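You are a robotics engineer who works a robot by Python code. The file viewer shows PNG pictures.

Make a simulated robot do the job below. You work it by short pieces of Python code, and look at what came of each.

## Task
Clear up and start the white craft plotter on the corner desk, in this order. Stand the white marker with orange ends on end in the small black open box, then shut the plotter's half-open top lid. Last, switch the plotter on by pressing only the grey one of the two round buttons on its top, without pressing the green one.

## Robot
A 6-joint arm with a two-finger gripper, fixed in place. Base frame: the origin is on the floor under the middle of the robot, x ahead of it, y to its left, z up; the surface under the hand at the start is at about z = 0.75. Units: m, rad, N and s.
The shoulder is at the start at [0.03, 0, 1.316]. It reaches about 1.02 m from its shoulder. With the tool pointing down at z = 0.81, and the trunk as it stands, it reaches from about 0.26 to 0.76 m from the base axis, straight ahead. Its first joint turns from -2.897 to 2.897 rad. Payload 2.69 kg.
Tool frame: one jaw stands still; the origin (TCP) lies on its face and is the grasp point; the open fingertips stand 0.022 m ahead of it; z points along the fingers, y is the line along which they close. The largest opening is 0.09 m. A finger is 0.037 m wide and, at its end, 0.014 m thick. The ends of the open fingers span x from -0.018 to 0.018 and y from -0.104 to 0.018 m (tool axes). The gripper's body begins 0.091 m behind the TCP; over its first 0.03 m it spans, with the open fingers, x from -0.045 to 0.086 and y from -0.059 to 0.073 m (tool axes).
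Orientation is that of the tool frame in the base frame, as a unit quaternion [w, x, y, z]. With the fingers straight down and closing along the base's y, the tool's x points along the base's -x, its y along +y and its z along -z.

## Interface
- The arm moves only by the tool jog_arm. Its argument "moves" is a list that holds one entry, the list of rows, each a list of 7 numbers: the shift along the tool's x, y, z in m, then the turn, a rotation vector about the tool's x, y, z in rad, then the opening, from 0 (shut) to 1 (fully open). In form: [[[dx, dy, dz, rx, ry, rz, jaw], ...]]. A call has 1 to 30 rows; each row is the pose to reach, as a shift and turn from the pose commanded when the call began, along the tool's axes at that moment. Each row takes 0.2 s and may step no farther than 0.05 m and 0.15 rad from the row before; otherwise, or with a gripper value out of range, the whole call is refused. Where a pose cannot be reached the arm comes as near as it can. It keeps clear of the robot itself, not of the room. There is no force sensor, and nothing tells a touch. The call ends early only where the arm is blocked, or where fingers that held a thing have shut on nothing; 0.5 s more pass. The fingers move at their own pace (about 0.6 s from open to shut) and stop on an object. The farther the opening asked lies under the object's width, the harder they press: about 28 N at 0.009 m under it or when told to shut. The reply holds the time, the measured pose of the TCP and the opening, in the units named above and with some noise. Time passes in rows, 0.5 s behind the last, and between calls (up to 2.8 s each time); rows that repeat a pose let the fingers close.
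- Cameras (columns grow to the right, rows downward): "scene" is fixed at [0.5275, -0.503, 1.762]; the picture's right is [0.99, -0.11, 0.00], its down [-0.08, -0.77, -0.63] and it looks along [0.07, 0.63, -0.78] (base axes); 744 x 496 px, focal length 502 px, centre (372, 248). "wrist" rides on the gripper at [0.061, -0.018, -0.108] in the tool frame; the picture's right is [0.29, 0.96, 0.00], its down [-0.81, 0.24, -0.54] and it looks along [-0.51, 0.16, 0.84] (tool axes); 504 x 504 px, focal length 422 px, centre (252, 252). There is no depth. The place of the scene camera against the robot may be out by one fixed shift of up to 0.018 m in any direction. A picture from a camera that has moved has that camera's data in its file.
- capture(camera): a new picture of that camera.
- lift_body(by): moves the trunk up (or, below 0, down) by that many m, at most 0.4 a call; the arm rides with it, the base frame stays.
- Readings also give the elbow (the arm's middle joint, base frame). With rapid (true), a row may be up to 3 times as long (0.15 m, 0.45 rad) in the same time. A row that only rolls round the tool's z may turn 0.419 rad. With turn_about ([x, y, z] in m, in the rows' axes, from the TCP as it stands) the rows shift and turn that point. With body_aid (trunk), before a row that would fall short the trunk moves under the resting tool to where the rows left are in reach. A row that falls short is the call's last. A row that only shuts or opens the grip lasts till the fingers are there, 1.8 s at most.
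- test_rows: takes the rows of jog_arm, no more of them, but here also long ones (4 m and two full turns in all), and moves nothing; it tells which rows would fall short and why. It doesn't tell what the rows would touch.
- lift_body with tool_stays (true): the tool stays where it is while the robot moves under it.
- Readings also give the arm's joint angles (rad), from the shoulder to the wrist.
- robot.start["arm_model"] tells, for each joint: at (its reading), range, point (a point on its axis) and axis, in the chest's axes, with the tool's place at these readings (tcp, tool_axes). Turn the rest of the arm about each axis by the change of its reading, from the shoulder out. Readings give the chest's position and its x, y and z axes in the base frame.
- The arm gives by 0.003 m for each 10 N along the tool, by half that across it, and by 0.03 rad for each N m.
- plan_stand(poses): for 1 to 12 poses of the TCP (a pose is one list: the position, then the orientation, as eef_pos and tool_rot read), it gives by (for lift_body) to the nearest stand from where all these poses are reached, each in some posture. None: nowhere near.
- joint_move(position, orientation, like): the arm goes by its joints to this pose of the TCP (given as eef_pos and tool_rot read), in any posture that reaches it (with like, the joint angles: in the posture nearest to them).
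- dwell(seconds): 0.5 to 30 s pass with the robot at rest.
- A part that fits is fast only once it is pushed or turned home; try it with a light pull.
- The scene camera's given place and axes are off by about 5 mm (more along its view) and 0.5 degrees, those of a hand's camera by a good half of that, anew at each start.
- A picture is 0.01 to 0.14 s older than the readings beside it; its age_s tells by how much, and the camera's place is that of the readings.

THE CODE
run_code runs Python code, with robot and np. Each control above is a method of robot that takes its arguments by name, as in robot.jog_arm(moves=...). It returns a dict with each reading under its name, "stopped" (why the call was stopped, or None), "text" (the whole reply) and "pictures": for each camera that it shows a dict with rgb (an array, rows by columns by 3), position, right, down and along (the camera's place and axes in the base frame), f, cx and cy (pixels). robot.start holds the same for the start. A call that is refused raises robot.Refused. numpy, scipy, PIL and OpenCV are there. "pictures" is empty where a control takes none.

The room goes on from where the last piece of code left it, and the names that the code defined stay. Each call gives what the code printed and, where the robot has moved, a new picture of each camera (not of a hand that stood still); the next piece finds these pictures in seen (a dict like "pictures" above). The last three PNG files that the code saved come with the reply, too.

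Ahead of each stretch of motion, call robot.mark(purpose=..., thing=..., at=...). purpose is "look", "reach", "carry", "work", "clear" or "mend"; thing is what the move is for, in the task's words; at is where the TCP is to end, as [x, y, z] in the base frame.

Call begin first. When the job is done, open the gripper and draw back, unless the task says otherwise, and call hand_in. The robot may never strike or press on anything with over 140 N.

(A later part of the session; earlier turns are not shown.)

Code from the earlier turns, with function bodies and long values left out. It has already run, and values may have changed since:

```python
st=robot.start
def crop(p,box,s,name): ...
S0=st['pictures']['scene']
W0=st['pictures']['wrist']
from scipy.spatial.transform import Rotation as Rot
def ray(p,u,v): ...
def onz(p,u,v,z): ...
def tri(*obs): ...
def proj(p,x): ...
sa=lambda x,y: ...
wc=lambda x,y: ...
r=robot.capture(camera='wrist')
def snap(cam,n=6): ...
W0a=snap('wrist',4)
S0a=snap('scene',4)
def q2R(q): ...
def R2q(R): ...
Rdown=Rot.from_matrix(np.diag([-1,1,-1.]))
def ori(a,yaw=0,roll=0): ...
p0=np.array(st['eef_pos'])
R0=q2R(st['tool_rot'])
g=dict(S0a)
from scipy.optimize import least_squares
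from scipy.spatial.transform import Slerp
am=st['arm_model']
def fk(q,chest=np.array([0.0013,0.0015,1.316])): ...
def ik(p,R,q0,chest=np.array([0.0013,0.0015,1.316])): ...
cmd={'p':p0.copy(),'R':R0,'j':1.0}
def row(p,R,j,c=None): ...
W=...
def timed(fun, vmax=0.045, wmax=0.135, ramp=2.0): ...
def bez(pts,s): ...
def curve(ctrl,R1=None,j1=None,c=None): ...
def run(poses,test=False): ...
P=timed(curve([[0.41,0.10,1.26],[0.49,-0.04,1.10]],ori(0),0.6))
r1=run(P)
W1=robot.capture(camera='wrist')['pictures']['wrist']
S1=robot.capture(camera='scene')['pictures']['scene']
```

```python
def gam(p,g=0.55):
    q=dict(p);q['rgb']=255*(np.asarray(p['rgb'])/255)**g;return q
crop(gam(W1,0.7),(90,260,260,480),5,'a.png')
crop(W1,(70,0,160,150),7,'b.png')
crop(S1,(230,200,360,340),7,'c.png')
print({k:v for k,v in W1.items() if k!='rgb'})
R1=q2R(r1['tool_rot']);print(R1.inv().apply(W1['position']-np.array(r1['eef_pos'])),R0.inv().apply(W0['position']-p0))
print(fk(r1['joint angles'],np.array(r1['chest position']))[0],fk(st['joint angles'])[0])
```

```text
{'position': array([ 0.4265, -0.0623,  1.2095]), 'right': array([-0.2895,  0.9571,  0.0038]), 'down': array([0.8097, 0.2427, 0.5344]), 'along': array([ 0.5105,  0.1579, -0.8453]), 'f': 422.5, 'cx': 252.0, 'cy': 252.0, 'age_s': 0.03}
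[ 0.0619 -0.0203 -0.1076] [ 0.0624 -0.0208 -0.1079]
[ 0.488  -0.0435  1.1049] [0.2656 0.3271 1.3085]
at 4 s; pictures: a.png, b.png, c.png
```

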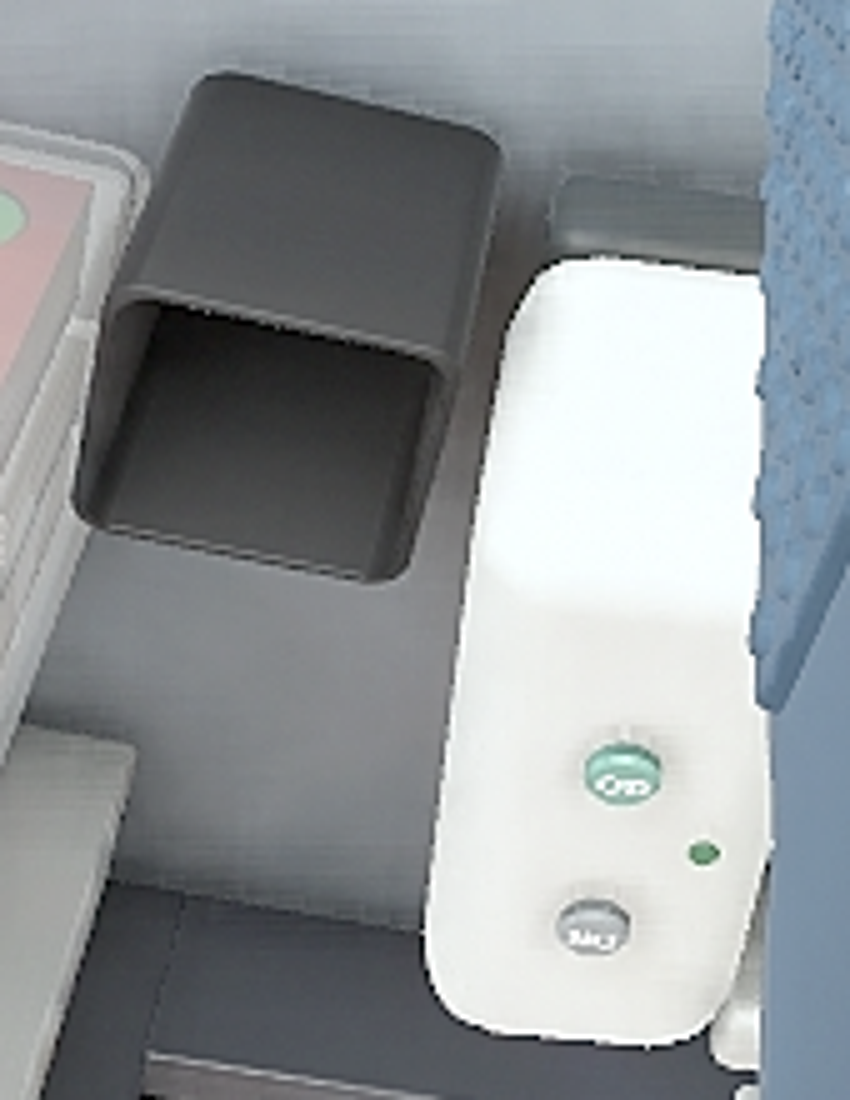

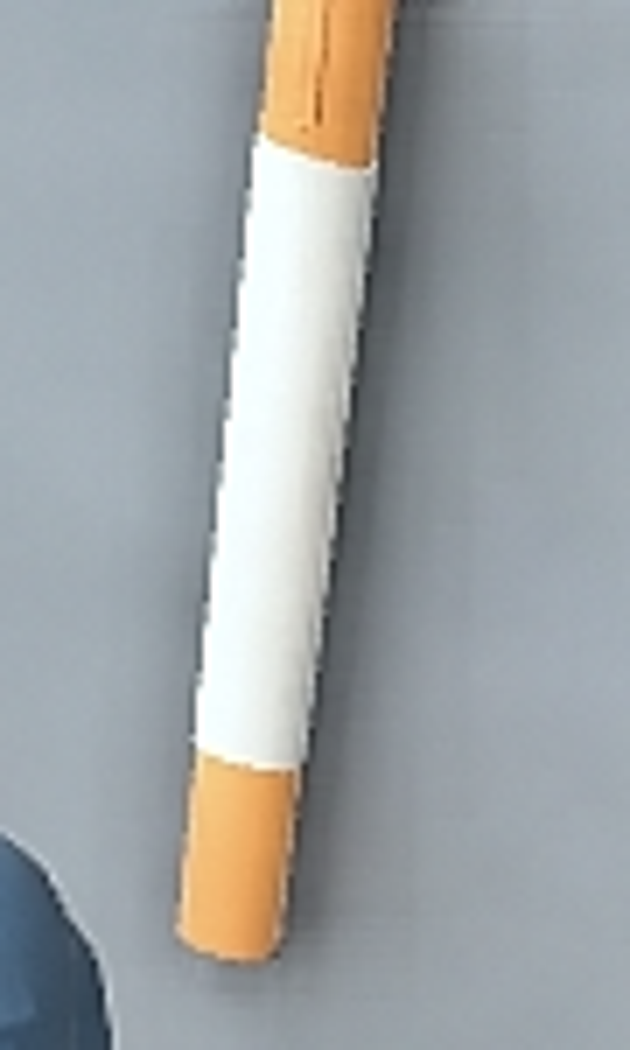

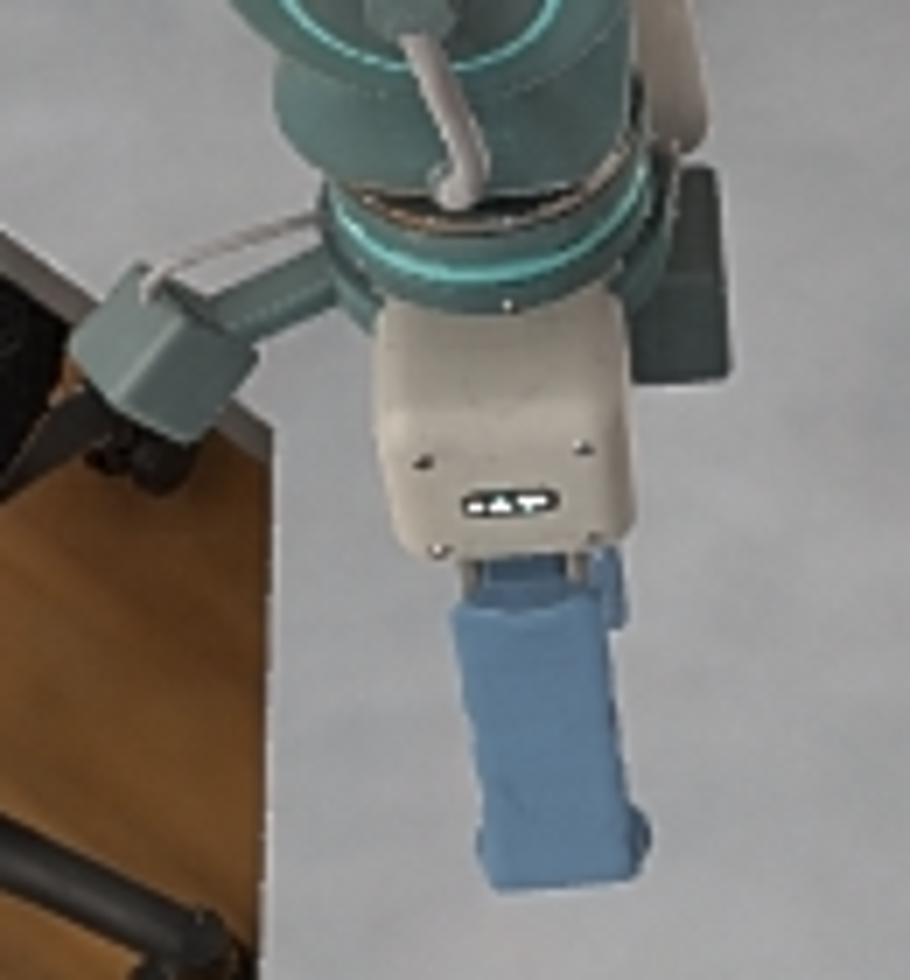

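```python
crop(W1,(380,320,504,504),6,'a.png')
crop(S0,(400,200,550,320),7,'b.png')
crop(W0,(70,295,250,455),6,'c.png')
```

```text
at 4 s; pictures: a.png, b.png, c.png
```

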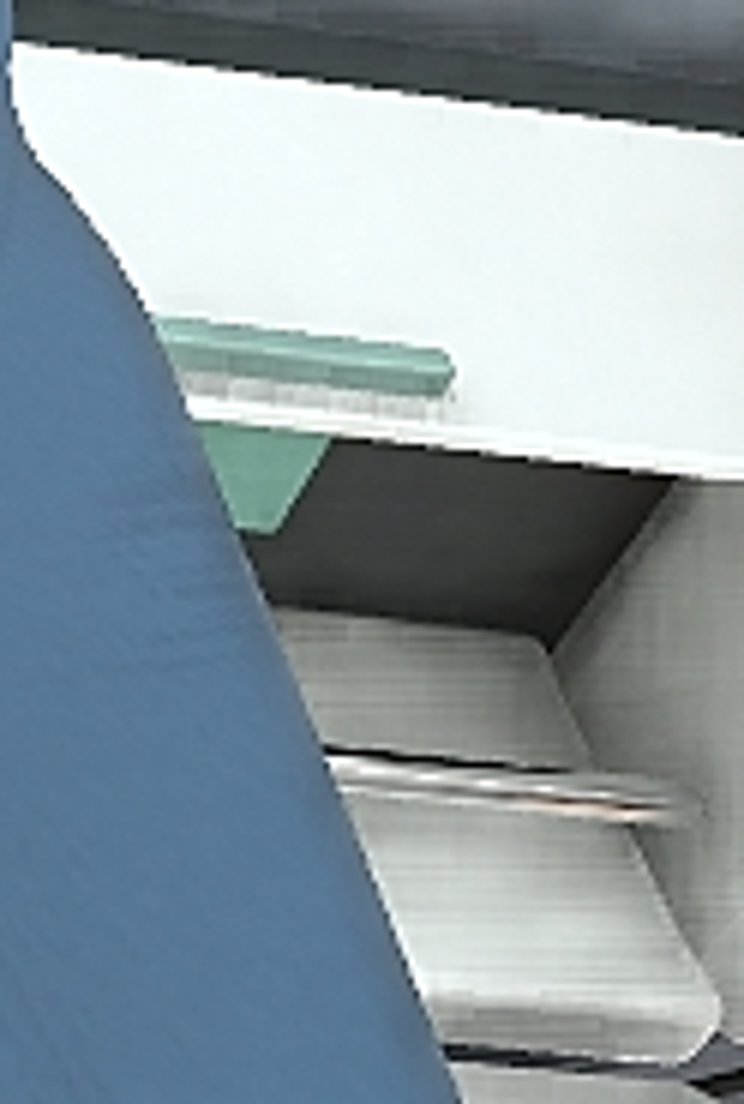

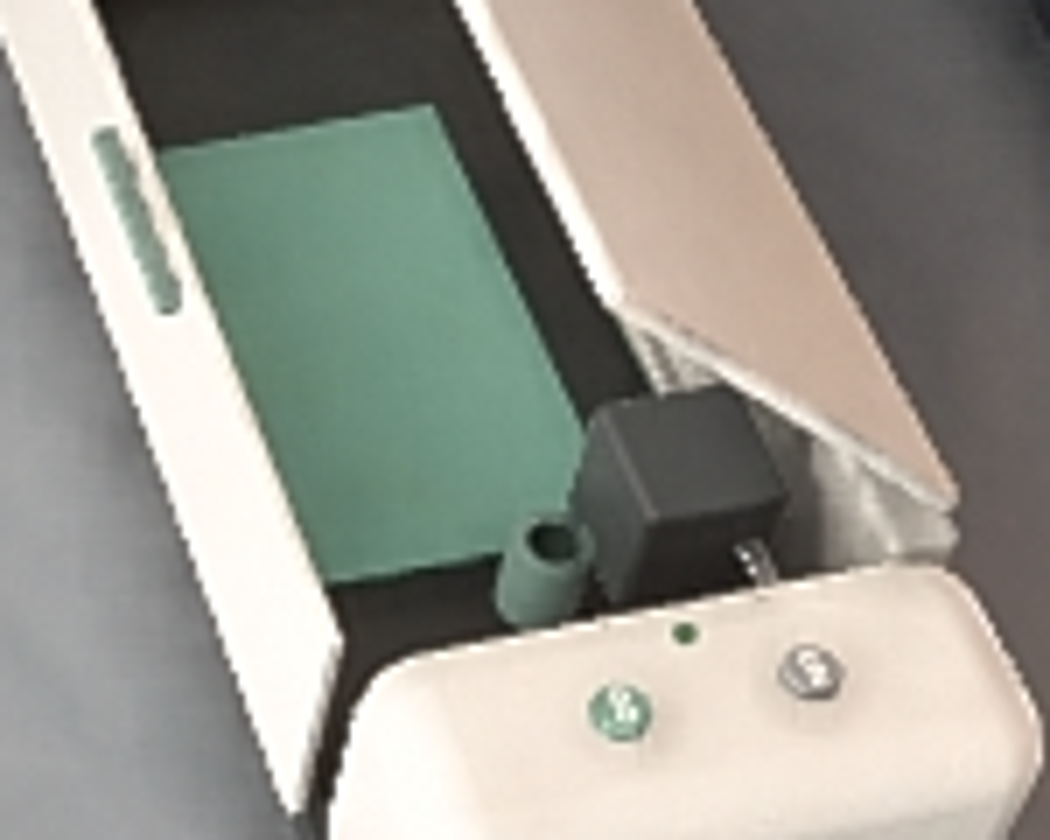

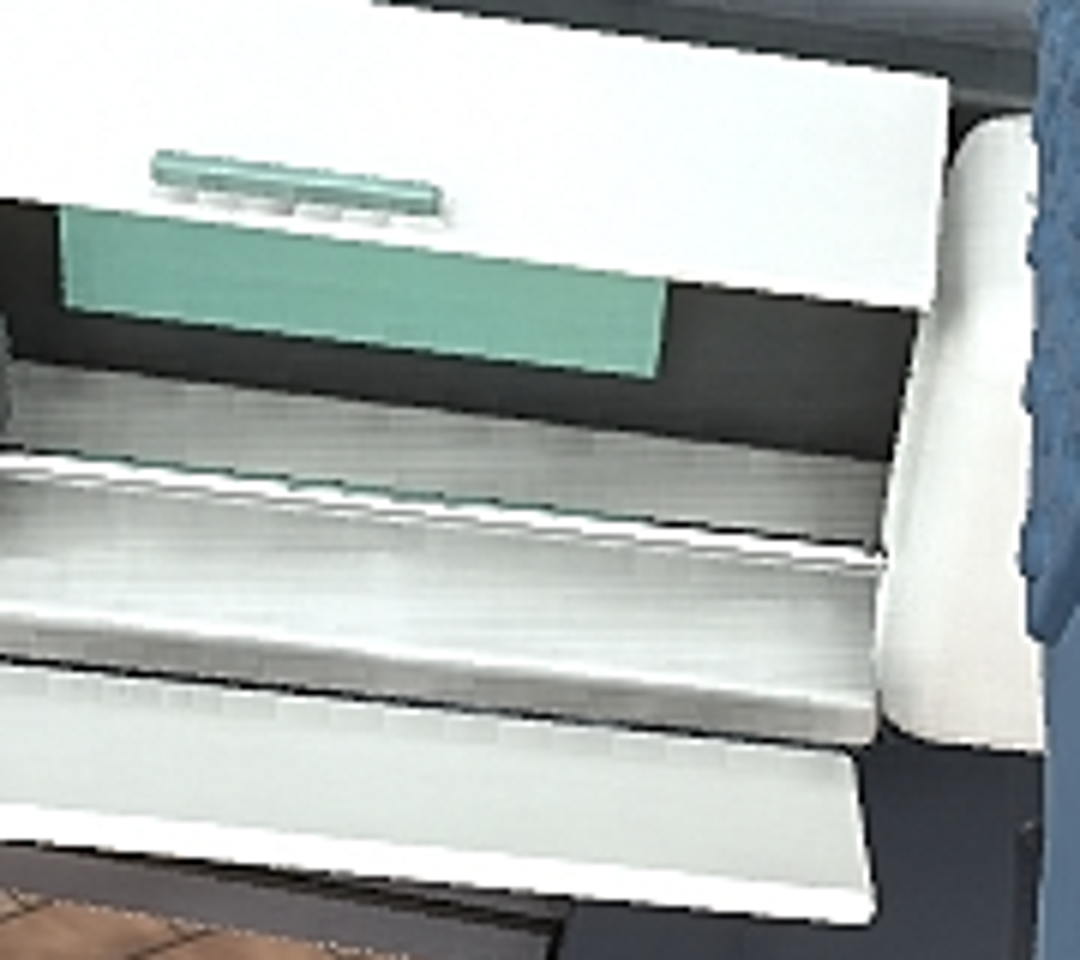

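```python
cams={'S':S0,'W0':W0,'W1':W1}
C=lambda n,x0,y0,s:(lambda x,y,w=0.7:(n,x0+x/s,y0+y/s,w))
sA=C('S',380,110,4);sB=C('S',400,200,7);sM=C('S',290,400,8);sX=C('S',440,320,10)
w0A=C('W0',0,250,4);w0B=C('W0',70,295,6)
w1A=C('W1',90,260,5);w1B=C('W1',380,320,6);w1M=C('W1',70,0,7)
F={
'deskc':[('S',269,261.5,1),('W0',205,97,1.5)],
'lidfar':[sA(202,53),w0B(872,921)],
'doortn':[sB(340,636),w0A(23,276)],
'doorbn':[sB(293,815),w0A(128,129)],
'handn':[sB(168,312),w0B(152,168)],
'handf':[sB(103,131),w0B(442,200),w1B(450,371)],
'mat':[sB(431,104,.4),w0B(658,379,.4),w1B(275,535,.4)],
'pen':[sB(555,542,.4),w0A(218,376,.4)],
'backc':[w0B(888,462,1),w1B(540,637,1)],
'grey':[sB(812,670,.5),w1A(593,933,.5)],
'green':[sB(622,709,.5),w1A(622,782,.5)],
'led':[sB(685,633,.3),w1A(703,853,.3)],
'mk1':[sM(288,306),w1M(318,152)],
'mk2':[sM(624,273),w1M(249,758)],
'mk3':[sM(745,260),w1M(229,940)],
'box_nl':[sX(232,243,1),w1A(458,358,1)],
'box_nr':[sX(318,598,1),w1A(118,290,1)],
'box_fl':[sX(602,208,1),w1A(402,582,1)],
'box_bnr':[sX(243,775,1),w1A(203,74,1)],
'box_bnl':[sX(163,437,1.5),w1A(498,138,1)],
}
def camR(p): return np.array([p['right'],p['down'],p['along']]).T
def adj(p,dt,dr):
    q=dict(p);M=camR(p);q['position']=np.array(p['position'])+M@dt;M2=M@Rot.from_rotvec(dr).as_matrix()
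    q['right'],q['down'],q['along']=M2.T;return q
fixedobs=[]
def BA(show=True):
    names=list(F);wn=[n for n in cams if n!='S']
    X0=np.array([tri(*[(cams[o[0]],o[1],o[2]) for o in F[n]])[0] for n in names])
    def un(x):
        c={'S':adj(cams['S'],x[0:3],x[3:6])}
        for i,n in enumerate(wn): e=x[12+6*i:18+6*i];c[n]=adj(cams[n],x[6:9]+e[:3],x[9:12]+e[3:])
        return c,x[12+6*len(wn):].reshape(-1,3)
    sig=np.r_[[.01]*3,[.007]*3,[.0025]*3,[.004]*3,([.0005]*3+[.0012]*3)*len(wn)]
    def f(x):
        c,X=un(x);r=[x[:len(sig)]/sig]
        for n,P in zip(names,X):
            for o in F[n]: r.append((proj(c[o[0]],P)-o[1:3])/o[3])
        for P,o in fixedobs: r.append((proj(c[o[0]],P)-o[1:3])/o[3])
        return np.concatenate(r)
    s=least_squares(f,np.r_[np.zeros(len(sig)),X0.ravel()],x_scale=0.01)
    c,X=un(s.x);sd=np.sqrt(np.diag(np.linalg.inv(s.jac.T@s.jac)))[len(sig):].reshape(-1,3)
    if show:
        print('scene shift',c['S']['position']-S0['position'],s.x[3:6],'wrist',s.x[6:12],'cost',s.cost)
        for n,P,d in zip(names,X,sd): print(n,P,d,[round(float(np.linalg.norm(proj(c[o[0]],P)-o[1:3])),1) for o in F[n]])
    return c,dict(zip(names,X)),s.x
c,X,xx=BA()
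for t in ([-0.015,0,0.022],[0.015,0,0.022]): print((proj(c['S'],p0+R0.apply(t))-[90,0])*7)
p1=np.array(r1['eef_pos'])
for t in ([-0.015,-0.069,0.022],[0.015,-0.069,0.022]): print((proj(c['S'],p1+R1.apply(t))-[230,200])*7)
```

```text
scene shift [ 0.0087 -0.0065 -0.0009] [-0.0038  0.0058 -0.0049] wrist [ 0.0006 -0.0003 -0.0003  0.0011  0.0033  0.0013] cost 5.120101684850524
deskc [0.3648 0.2847 0.7485] [0.0036 0.004  0.006 ] [0.9, 1.1]
lidfar [0.7784 0.4263 1.0394] [0.0039 0.0038 0.0036] [0.1, 0.1]
doortn [0.7642 0.0592 0.8887] [0.0036 0.0037 0.0038] [0.6, 0.4]
doorbn [0.7622 0.0584 0.7895] [0.0038 0.0038 0.0042] [0.0, 0.0]
handn [0.7384 0.1976 0.8795] [0.0036 0.0037 0.0038] [0.5, 0.4]
handf [0.7283 0.2774 0.8786] [0.0034 0.0038 0.0034] [0.4, 0.3, 0.4]
mat [0.8736 0.356  0.7921] [0.0038 0.0042 0.0039] [0.2, 0.2, 0.1]
pen [0.8547 0.1216 0.8385] [0.0037 0.0038 0.0039] [0.1, 0.1]
backc [0.889  0.4421 0.794 ] [0.005  0.0049 0.0048] [0.0, 0.0]
grey [0.8986 0.0282 0.8981] [0.0042 0.0033 0.0038] [0.0, 0.0]
green [0.8394 0.0205 0.8986] [0.004  0.0032 0.0037] [0.2, 0.1]
led [0.8663 0.0472 0.894 ] [0.0039 0.0033 0.0037] [0.0, 0.0]
mk1 [ 0.4895 -0.1731  0.7579] [0.0031 0.0033 0.0065] [0.3, 0.1]
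mk2 [ 0.5724 -0.1732  0.7568] [0.0034 0.0033 0.006 ] [0.3, 0.1]
mk3 [ 0.6016 -0.1733  0.7554] [0.0035 0.0033 0.0059] [0.3, 0.2]
box_nl [ 0.7824 -0.0383  0.8347] [0.0045 0.0033 0.005 ] [0.2, 0.1]
box_nr [ 0.7811 -0.1176  0.8378] [0.0044 0.0033 0.0048] [0.3, 0.2]
box_fl [ 0.8613 -0.0367  0.8351] [0.0048 0.0035 0.0048] [0.6, 0.4]
box_bnr [ 0.7793 -0.1182  0.7541] [0.0046 0.0034 0.0058] [0.1, 0.1]
box_bnl [ 0.7801 -0.0393  0.7511] [0.0054 0.0035 0.007 ] [0.5, 0.1]
[594.8915 415.836 ]
[471.5476 421.7274]
[629.949  889.6948]
[493.5934 901.7472]
at 4 s; pictures: none, as the robot has not moved
```

```python
crop(gam(W1,0.7),(0,100,110,320),5,'a.png')
def toolcam(p,pos,R):
    q=dict(p);q['position']=R.inv().apply(p['position']-pos)
    for k in('right','down','along'):q[k]=R.inv().apply(p[k])
    return q
T=toolcam(c['W1'],p1,R1)
def ony(p,u,v,y):
    o,d=ray(p,u,v);return o+d*(y-o[1])/d[1]
print(T['position'])
for uv in [(143,298),(90,405),(85,590),(145,460),(170,290),(160,420),(150,250)]:
    print(uv,ony(T,uv[0]/2,uv[1]/2,-0.055))
for uv in [(272,177),(245,250),(283,308),(242,400)]:
    print(uv,ony(T,*uv,0))
```

```text
[ 0.0625 -0.0199 -0.1077]
(143, 298) [ 0.0128 -0.055   0.0035]
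(90, 405) [ 0.0046 -0.055  -0.0132]
(85, 590) [-0.0265 -0.055  -0.0119]
(145, 460) [-0.0174 -0.055   0.0105]
(170, 290) [ 0.0099 -0.055   0.0153]
(160, 420) [-0.0131 -0.055   0.0165]
(150, 250) [ 0.0192 -0.055   0.0048]
(272, 177) [0.0191 0.     0.008 ]
(245, 250) [-0.009   0.      0.0108]
(283, 308) [ 0.0172  0.     -0.0489]
(242, 400) [-0.0094  0.     -0.0487]
at 4 s; pictures: a.png
```

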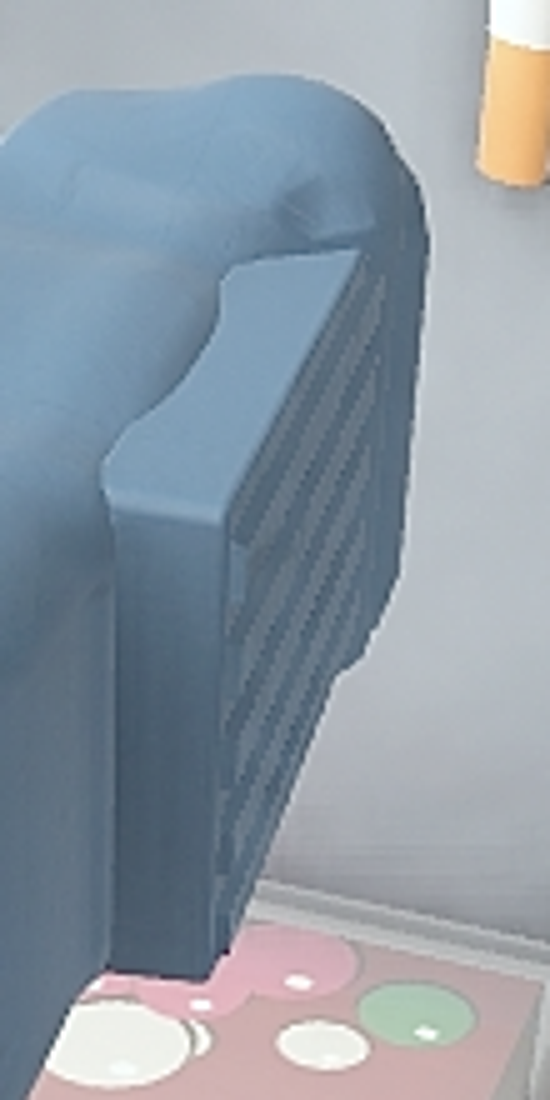

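```python
def sync(r): cmd['p']=np.array(r['eef_pos'],float)
sync(r1)
P=timed(curve([[0.575,-0.15,0.96],[0.582,-0.160,0.825]],ori(0),0.42))
r2=run(P);sync(r2)
W2=robot.capture(camera='wrist')['pictures']['wrist'];S2=robot.capture(camera='scene')['pictures']['scene']
crop(W2,(0,0,504,504),2,'a.png');crop(S2,(270,300,420,470),6,'b.png')
```

```text
clock: 6.1
eef_pos: [0.5854, -0.1577, 0.824]
tool_rot: [-0.001, -0.001, 1.0, 0.001]
finger_gap: 0.0368
joint angles: [0.278, 1.272, 0.0, 1.489, 0.007, 0.38, -0.288]
elbow: [0.4172, -0.1133, 1.3973]
joints allow a turn about the tool's z of: [3.316, -2.618]
trunk travel left (down, up): [-0.385, 0.155]
chest position: [0.0052, -0.0029, 1.3165]
chest axes: [[1.0, 0.0, -0.0038], [0.0, 1.0, 0.001], [0.0038, -0.001, 1.0]]
stopped None err [ 0.0034  0.0023 -0.001 ] [0.002 0.002 0.002]
at 6 s; pictures: scene, wrist, a.png, b.png
```

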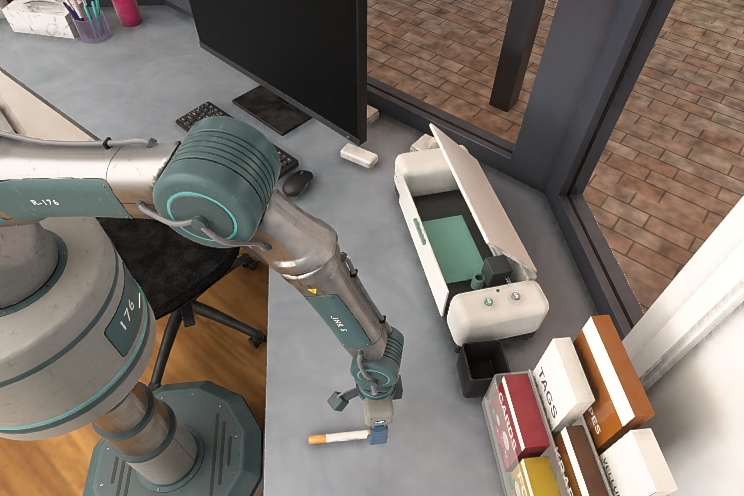

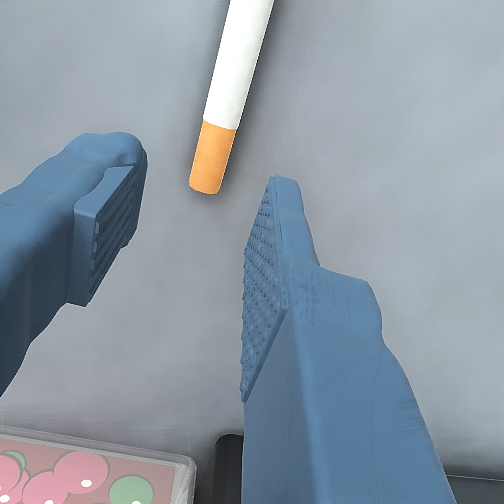

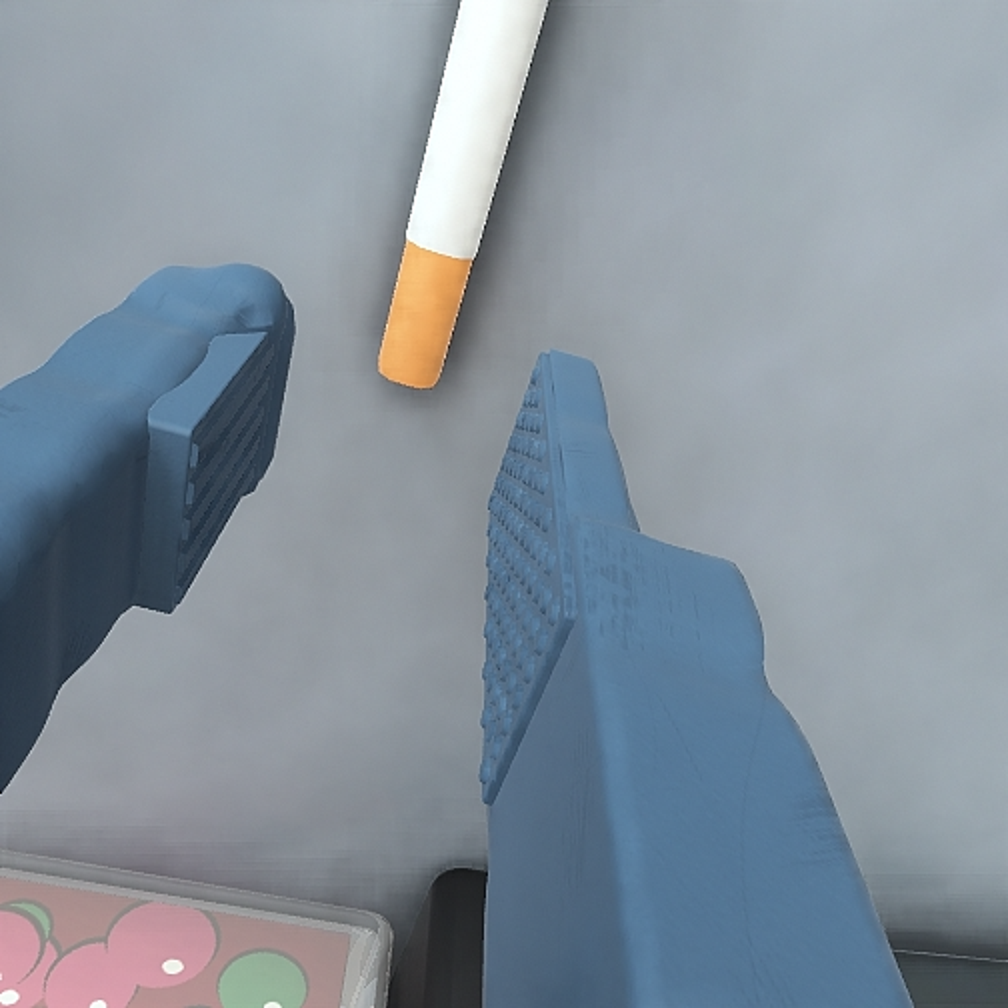

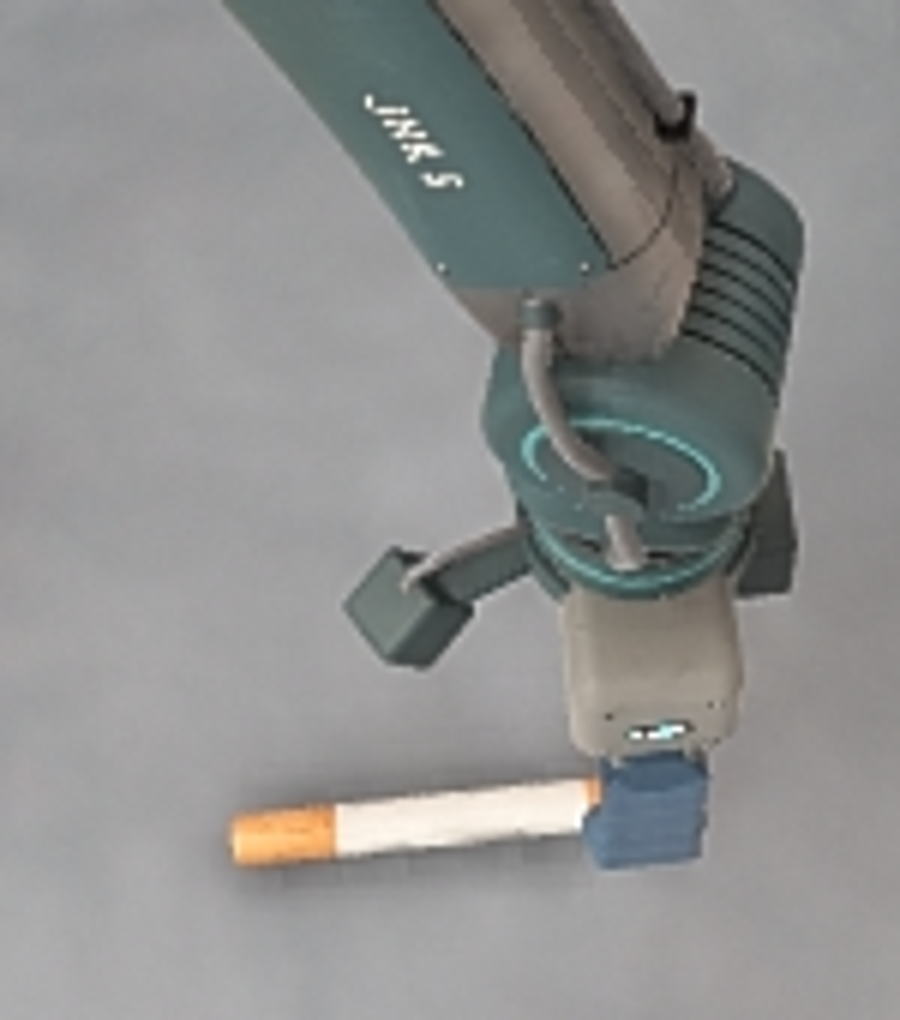

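```python
p2=np.array(r2['eef_pos']);R2=q2R(r2['tool_rot'])
def fkr(r):
    ax=np.array(r['chest axes']).T;a,b,_=fk(r['joint angles'],np.zeros(3));return ax@a+ax[:,2]*1.316
for r in (st,r1,r2): print(fkr(r)-np.array(r['eef_pos']))
print(R2.inv().apply(W2['position']-p2))
cams['W2']=W2
w2=C('W2',0,0,2)
F['mk2']=F['mk2'][:2]+[w2(439,248)]
F['mk3']=F['mk3'][:2]+[w2(408,378)]
F['box_bnr']=F['box_bnr'][:2]+[w2(440,872,1.5)]
c,X,xx=BA()
z=X['mk2'][2]
for a,b in [((460,0),(547,0)),((407,238),(474,258)),((378,368),(440,378))]:
    A=onz(c['W2'],a[0]/2,a[1]/2,z);B=onz(c['W2'],b[0]/2,b[1]/2,z);print(A,B,(A+B)/2,B[1]-A[1])
print('near end',onz(c['S'],290+150/8,400+322/8,z))
o,d=ray(c['S'],270+343/6,300+607/6)
for zz in (0.93,0.95): print('cam housing',R2.inv().apply(o+d*(zz-o[2])/d[2]-p2))
for zz in (0.80,0.87): print('plotter side',[onz(c['W1'],90+u/5,260+v/5,zz) for u,v in [(500,350),(460,640),(425,940)]])
print('bin',tri((c['S'],440+545/10,320+545/10),(c['W1'],172/2,722/2)),tri((c['S'],440+888/10,320+500/10),(c['W1'],165/2,822/2)))
print('tags',tri((c['S'],440+457/4,290+194/4),(c['W1'],103/2,955/2)))
```

```text
[-0.0026 -0.0022  0.0019]
[-0.0016 -0.0021  0.0016]
[-0.     -0.0015  0.0015]
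[ 0.0607 -0.0196 -0.1083]
scene shift [ 0.0096 -0.007   0.0012] [-0.0046  0.0067 -0.0062] wrist [ 0.0006 -0.0004 -0.0002 -0.0014  0.0016  0.0002] cost 7.700193434365313
deskc [0.3665 0.284  0.7484] [0.0034 0.0038 0.0056] [0.9, 1.1]
lidfar [0.7802 0.4262 1.0402] [0.0038 0.0036 0.0034] [0.1, 0.1]
doortn [0.7662 0.0584 0.8897] [0.0033 0.0033 0.0035] [0.6, 0.5]
doorbn [0.7644 0.0575 0.7905] [0.0034 0.0034 0.0038] [0.0, 0.0]
handn [0.7404 0.1969 0.8803] [0.0033 0.0034 0.0035] [0.5, 0.4]
handf [0.7301 0.2769 0.8791] [0.0032 0.0035 0.0033] [0.5, 0.4, 0.5]
mat [0.8757 0.3554 0.793 ] [0.0035 0.0039 0.0036] [0.2, 0.2, 0.2]
pen [0.8569 0.1208 0.8397] [0.0033 0.0035 0.0035] [0.1, 0.1]
backc [0.8913 0.4416 0.7948] [0.0048 0.0047 0.0045] [0.0, 0.0]
grey [0.9009 0.0277 0.8991] [0.0036 0.0031 0.0032] [0.1, 0.0]
green [0.8417 0.0201 0.8995] [0.0034 0.003  0.0032] [0.2, 0.1]
led [0.8686 0.0467 0.8949] [0.0033 0.0031 0.0031] [0.0, 0.0]
mk1 [ 0.4915 -0.174   0.7577] [0.0027 0.0027 0.005 ] [0.3, 0.1]
mk2 [ 0.5745 -0.1744  0.7563] [0.0028 0.0026 0.0045] [0.2, 0.4, 0.2]
mk3 [ 0.6039 -0.1739  0.7574] [0.003  0.0026 0.0042] [0.3, 0.9, 0.4]
box_nl [ 0.7847 -0.039   0.8354] [0.0039 0.0031 0.0044] [0.2, 0.1]
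box_nr [ 0.7834 -0.1185  0.8386] [0.0038 0.0029 0.0041] [0.3, 0.2]
box_fl [ 0.8637 -0.0375  0.8361] [0.0042 0.0032 0.0042] [0.7, 0.4]
box_bnr [ 0.7825 -0.1196  0.7537] [0.0036 0.0029 0.0034] [0.5, 0.4, 0.8]
box_bnl [ 0.7825 -0.0401  0.7518] [0.005  0.0032 0.0063] [0.5, 0.1]
[ 0.5307 -0.182   0.7563] [ 0.5261 -0.1671  0.7563] [ 0.5284 -0.1745  0.7563] 0.014889550998657214
[ 0.5743 -0.1813  0.7563] [ 0.5743 -0.167   0.7563] [ 0.5743 -0.1741  0.7563] 0.01428770883680669
[ 0.6041 -0.1808  0.7563] [ 0.6025 -0.1669  0.7563] [ 0.6033 -0.1739  0.7563] 0.013867891089789502
near end [ 0.457  -0.174   0.7563]
cam housing [ 0.0817 -0.0114 -0.1059]
cam housing [ 0.081  -0.0195 -0.1259]
plotter side [array([ 0.8126, -0.0269,  0.8   ]), array([ 0.9258, -0.0139,  0.8   ]), array([1.0717, 0.005 , 0.8   ])]
plotter side [array([ 0.7465, -0.0329,  0.87  ]), array([ 0.8404, -0.0221,  0.87  ]), array([ 0.9614, -0.0065,  0.87  ])]
bin (array([ 0.8159, -0.1321,  0.8811]), [0.0023, 0.0023]) (array([ 0.8823, -0.1296,  0.892 ]), [0.003, 0.003])
tags (array([ 0.9042, -0.1253,  0.9713]), [0.0124, 0.0124])
at 6 s; pictures: none, as the robot has not moved
```

```python
T=toolcam(c['W2'],p2,R2);T['position']=np.array([0.0617,-0.0205,-0.108])
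Tb=dict(T);Tb['position']=T['position']+[0,0.0168,0]
for a,b in [((143,298),(267,332)),((90,405),(190,432)),((85,590),(172,611)),((170,290),(295,318)),((42,385),(149,415)),((90,308),(211,338)),((145,463),(256,490)),((47,586),(137,605))]:
    print(tri((Tb,a[0]/2,a[1]/2),(T,b[0]/2,b[1]/2)))
# moving fingertip edge from the two scene views (tool frame)
for S,p,R,uv,y in [(c['S'],p1,R1,[(230+492/7,200+889/7),(230+636/7,200+877/7)],-0.068),(c['S'],p2,R2,[(270+600/6,300+869/6),(270+700/6,300+857/6)],-0.051),(c['S'],p0,R0,[(90+372/7,578/7),(90+510/7,575/7)],-0.104)]:
    Ts=toolcam(S,p,R);print([ony(Ts,*q,y) for q in uv])
```

```text
(array([ 0.0114, -0.0391,  0.004 ]), [0.0, 0.0])
(array([-0.0187, -0.0523,  0.0225]), [0.0002, 0.0002])
(array([-0.0604, -0.0518,  0.0227]), [0.0002, 0.0002])
(array([ 0.0139, -0.0358,  0.0043]), [0.0004, 0.0004])
(array([-0.0136, -0.0574,  0.0162]), [0.0002, 0.0002])
(array([ 0.0062, -0.0474,  0.0079]), [0.0002, 0.0002])
(array([-0.0148, -0.037 ,  0.004 ]), [0.0, 0.0])
(array([-0.0594, -0.058 ,  0.0209]), [0.0, 0.0])
[array([ 0.0134, -0.068 ,  0.0186]), array([-0.0182, -0.068 ,  0.0188])]
[array([ 0.0112, -0.051 ,  0.0245]), array([-0.0203, -0.051 ,  0.0233])]
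[array([ 0.0127, -0.104 , -0.0008]), array([-0.0174, -0.104 ,  0.0002])]
at 6 s; pictures: none, as the robot has not moved
```

```python
cmd['p']=p2+np.array([-0.001,-0.0005,0])
robot.mark(purpose='reach',thing='white marker with orange ends',at=[0.588,-0.1655,0.773])
P=timed(curve([[0.588,-0.162,0.79],[0.588,-0.1655,0.773]],j1=0.36),vmax=0.018)
P.append((P[-1][0],P[-1][1],0.0))
r3=run(P)
W3=robot.capture(camera='wrist')['pictures']['wrist'];S3=robot.capture(camera='scene')['pictures']['scene']
crop(W3,(120,0,380,330),3,'a.png');crop(S3,(270,300,420,470),6,'b.png')
```

```text
clock: 8.2
eef_pos: [0.5867, -0.1651, 0.7711]
tool_rot: [-0.001, -0.001, 1.0, 0.004]
finger_gap: 0.0132
joint angles: [0.293, 1.395, 0.0, 1.382, 0.016, 0.365, -0.311]
elbow: [0.4208, -0.1168, 1.3476]
joints allow a turn about the tool's z of: [3.316, -2.618]
trunk travel left (down, up): [-0.385, 0.155]
chest position: [0.0051, -0.0028, 1.3165]
chest axes: [[1.0, 0.0, -0.0037], [0.0, 1.0, 0.0009], [0.0037, -0.0009, 1.0]]
stopped None err [-0.0013  0.0004 -0.0019] [0.008 0.002 0.002]
at 8 s; pictures: scene, wrist, a.png, b.png
```

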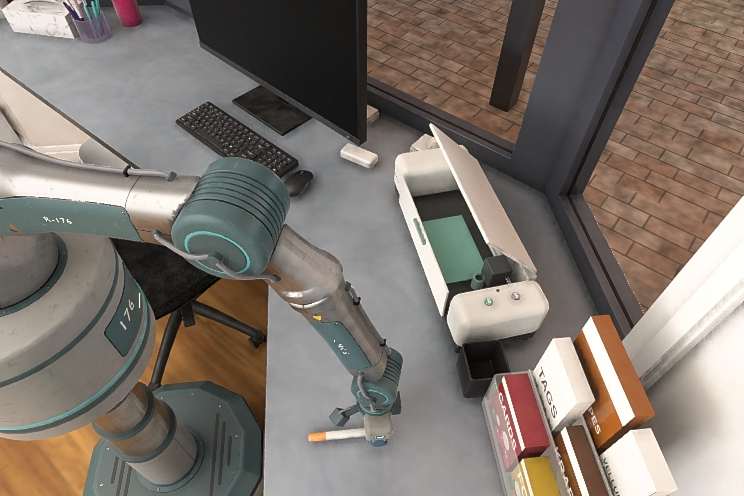

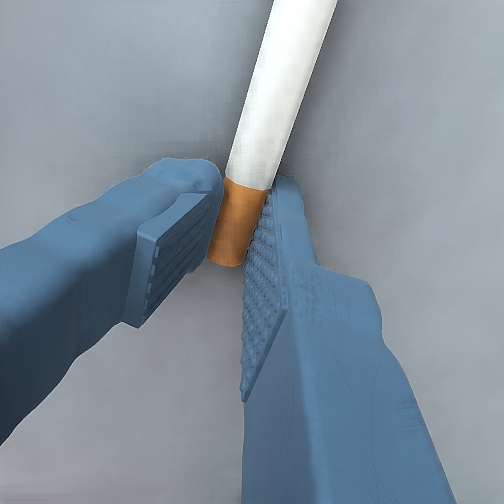

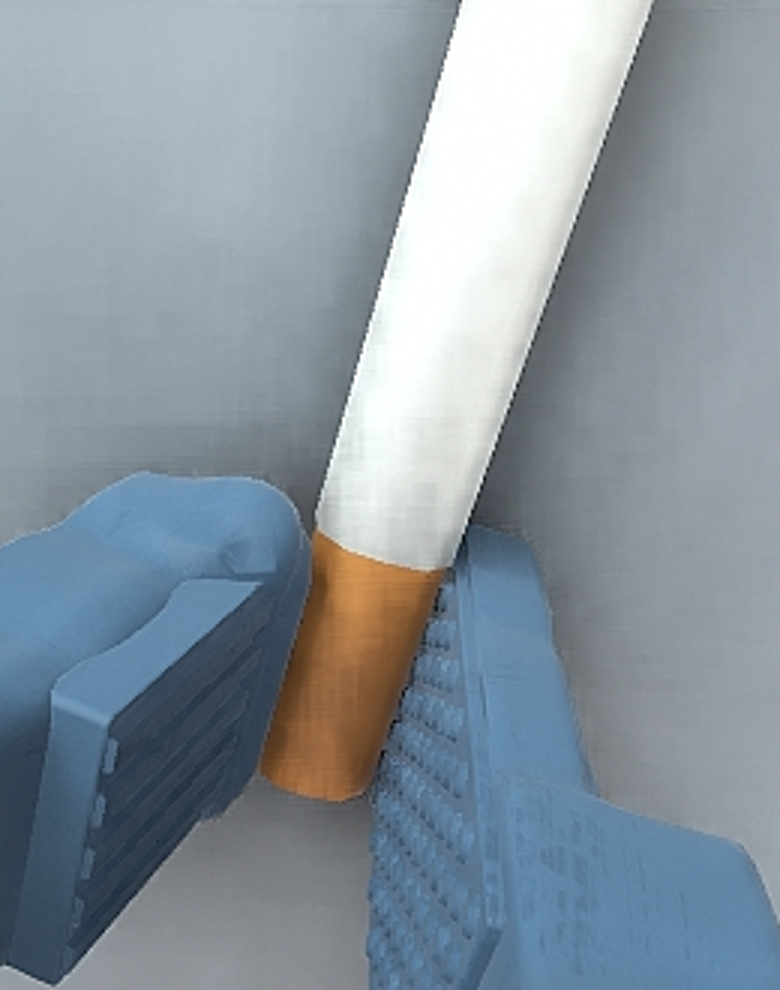

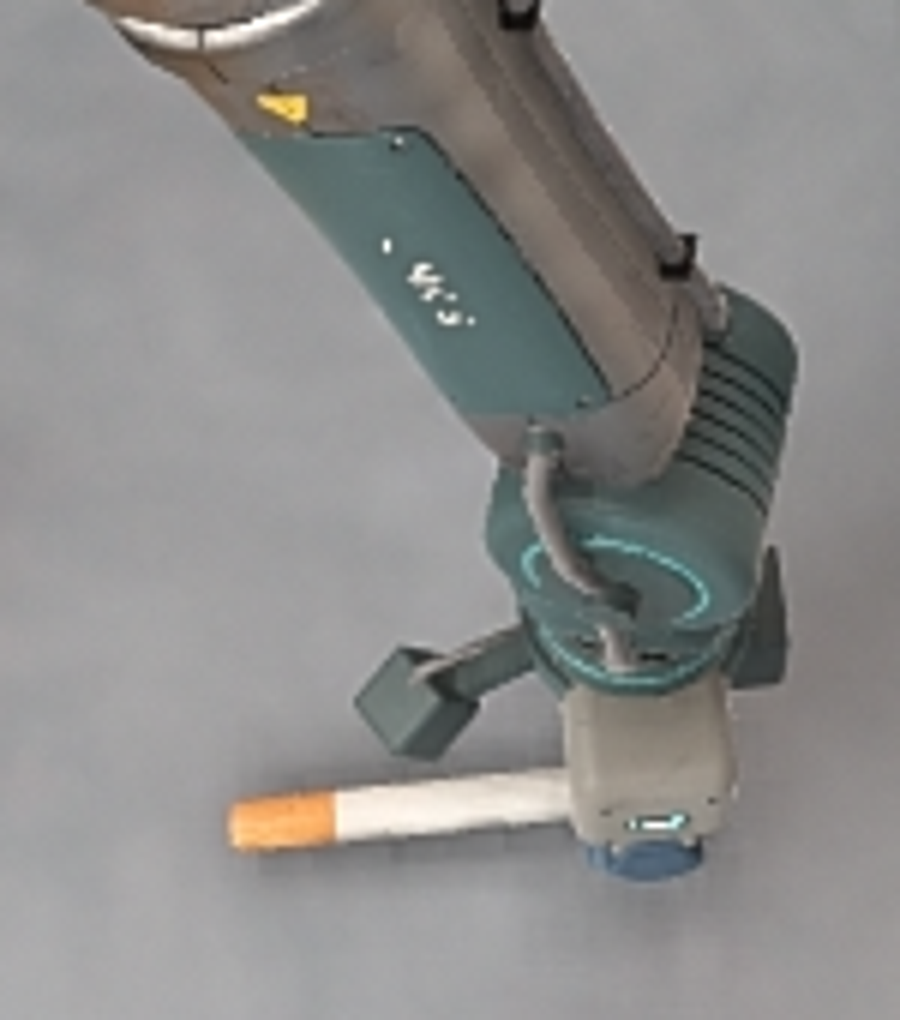

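```python
def chestp(): return np.array([0.0013,0.0015,1.316])
mk_bot=np.array([0.131,-0.0068,0.015])
Rp=ori(90,8)
tgt=np.array([0.838,-0.065,0.862])
pp=tgt-Rp.apply(mk_bot);print(pp)
qa,_=ik(cmd['p'],cmd['R'],r3['joint angles'])
qb,_=ik(cmd['p']+[0,0,0.13],cmd['R'],qa)
qd,_=ik(pp,Rp,[0.16,1.2,0,1.5,-0.3,-1.2,0.1])
qc,_=ik(pp+[-0.05,-0.005,0.07],ori(78,-9),[0.16,1.2,0,1.5,0,-1.0,0.0])
print(qa,qb,qc,qd)
def sm(x): x=min(max(x,0),1);return x*x*(3-2*x)
def qpath(s):
    q=bez([qa,qb,qc,qd],s);q[4]=qa[4]+(qd[4]-qa[4])*sm((s-0.55)/0.45);return q
def f(s):
    a,b,_=fk(qpath(s));return a,b,0.0
P=timed(f,vmax=0.04,wmax=0.12)
for p,R,j in P: print(p,p+R.apply(mk_bot),R.apply([0,0,1]))
run(P,True)
```

```text
[ 0.8222 -0.0604  0.993 ]
[ 0.2887  1.4074  0.      1.3547 -0.0042  0.3804 -0.2847] [ 0.2883  1.1162  0.      1.5693 -0.0035  0.457  -0.2851] [ 0.0566  1.1037  0.      1.7813  0.1104 -1.1051 -0.0299] [ 0.1668  1.4297  0.      1.3864 -0.3224 -1.2595  0.1006]
[ 0.5896 -0.1657  0.7825] [ 0.4587 -0.1725  0.7672] [ 0.0023 -0.0007 -1.    ]
[ 0.6001 -0.1648  0.8091] [ 0.4698 -0.1717  0.789 ] [ 0.0399 -0.0114 -0.9991]
[ 0.6238 -0.1605  0.8365] [ 0.4963 -0.1677  0.803 ] [ 0.1441 -0.0385 -0.9888]
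[ 0.6477 -0.1552  0.8547] [ 0.5247 -0.1628  0.8073] [ 0.2539 -0.063  -0.9652]
[ 0.6707 -0.1495  0.8703] [ 0.5538 -0.1575  0.8095] [ 0.3611 -0.0831 -0.9288]
[ 0.6928 -0.1434  0.8854] [ 0.5836 -0.1519  0.8118] [ 0.4639 -0.0989 -0.8803]
[ 0.7137 -0.1371  0.9007] [ 0.6135 -0.1458  0.8151] [ 0.5609 -0.1107 -0.8205]
[ 0.7331 -0.1306  0.9164] [ 0.6434 -0.1395  0.82  ] [ 0.6506 -0.1189 -0.75  ]
[ 0.7509 -0.1242  0.9325] [ 0.6728 -0.1329  0.8264] [ 0.7318 -0.1239 -0.6701]
[ 0.7672 -0.1162  0.9488] [ 0.7018 -0.1258  0.8345] [ 0.8048 -0.1182 -0.5817]
[ 0.7815 -0.1053  0.9645] [ 0.7296 -0.1167  0.8437] [ 0.8676 -0.0958 -0.488 ]
[ 0.7936 -0.0921  0.9789] [ 0.7554 -0.1052  0.8532] [ 0.918  -0.0576 -0.3923]
[ 0.8032 -0.0774  0.9911] [ 0.7788 -0.0913  0.8621] [ 0.9551 -0.0067 -0.2963]
[ 0.8104 -0.063   1.0003] [ 0.7996 -0.0761  0.8694] [ 0.9783  0.0524 -0.2003]
[ 0.8158 -0.0521  1.0042] [ 0.8185 -0.0624  0.8726] [ 0.9884  0.1123 -0.1027]
[ 0.8202 -0.0538  0.9987] [ 0.833  -0.0601  0.8675] [ 0.9895  0.1424 -0.0243]
[ 0.8222 -0.0604  0.993 ] [ 0.838 -0.065  0.862] [ 0.9903  0.1392 -0.    ]
17 every row is in reach
at 8 s; pictures: scene, wrist
```

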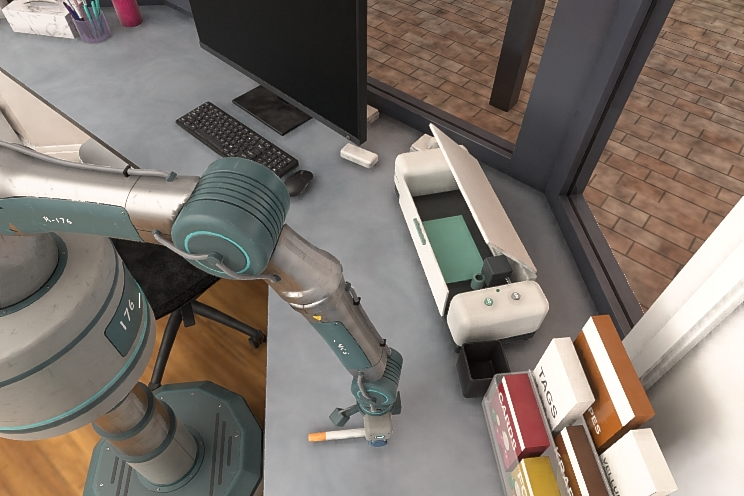

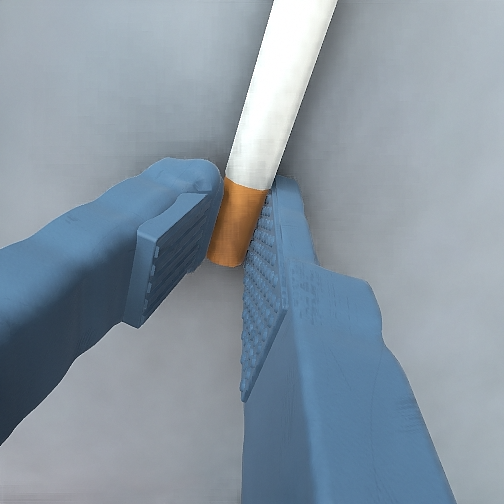

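```python
qc,_=ik(pp+[-0.05,-0.04,0.09],ori(78,-9),[0.16,1.2,0,1.5,0,-1.0,0.0])
P=timed(f,vmax=0.04,wmax=0.12)
for p,R,j in P[-7:]: print(p,p+R.apply(mk_bot))
robot.mark(purpose='carry',thing='white marker with orange ends',at=[0.822,-0.060,0.885])
r4=run(P)
W4=robot.capture(camera='wrist')['pictures']['wrist'];S4=robot.capture(camera='scene')['pictures']['scene']
crop(W4,(120,0,380,330),3,'a.png');crop(S4,(420,270,560,410),7,'b.png')
```

```text
[ 0.7806 -0.1279  0.9745] [ 0.7289 -0.1368  0.8534]
[ 0.7933 -0.1145  0.9887] [ 0.7553 -0.1257  0.8628]
[ 0.8034 -0.0988  1.0003] [ 0.7792 -0.1112  0.8711]
[ 0.8111 -0.0819  1.0081] [ 0.8004 -0.0941  0.877 ]
[ 0.8167 -0.066   1.0096] [ 0.8193 -0.0759  0.878 ]
[ 0.8205 -0.0589  1.001 ] [ 0.833  -0.0652  0.8697]
[ 0.8222 -0.0604  0.993 ] [ 0.838 -0.065  0.862]
clock: 12.2
eef_pos: [0.8218, -0.0615, 0.9927]
tool_rot: [0.705, -0.048, 0.705, 0.053]
finger_gap: 0.0132
joint angles: [0.168, 1.414, 0.0, 1.415, -0.319, -1.279, 0.103]
elbow: [0.4309, -0.0673, 1.339]
joints allow a turn about the tool's z of: [2.793, -2.967]
trunk travel left (down, up): [-0.385, 0.155]
chest position: [0.0054, -0.0, 1.3161]
chest axes: [[1.0, 0.0, -0.0041], [0.0, 1.0, 0.0006], [0.0041, -0.0006, 1.0]]
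stopped None err [-0.0004 -0.0011 -0.0003] [0.0071 0.0005 0.0034]
at 12 s; pictures: scene, wrist, a.png, b.png
```

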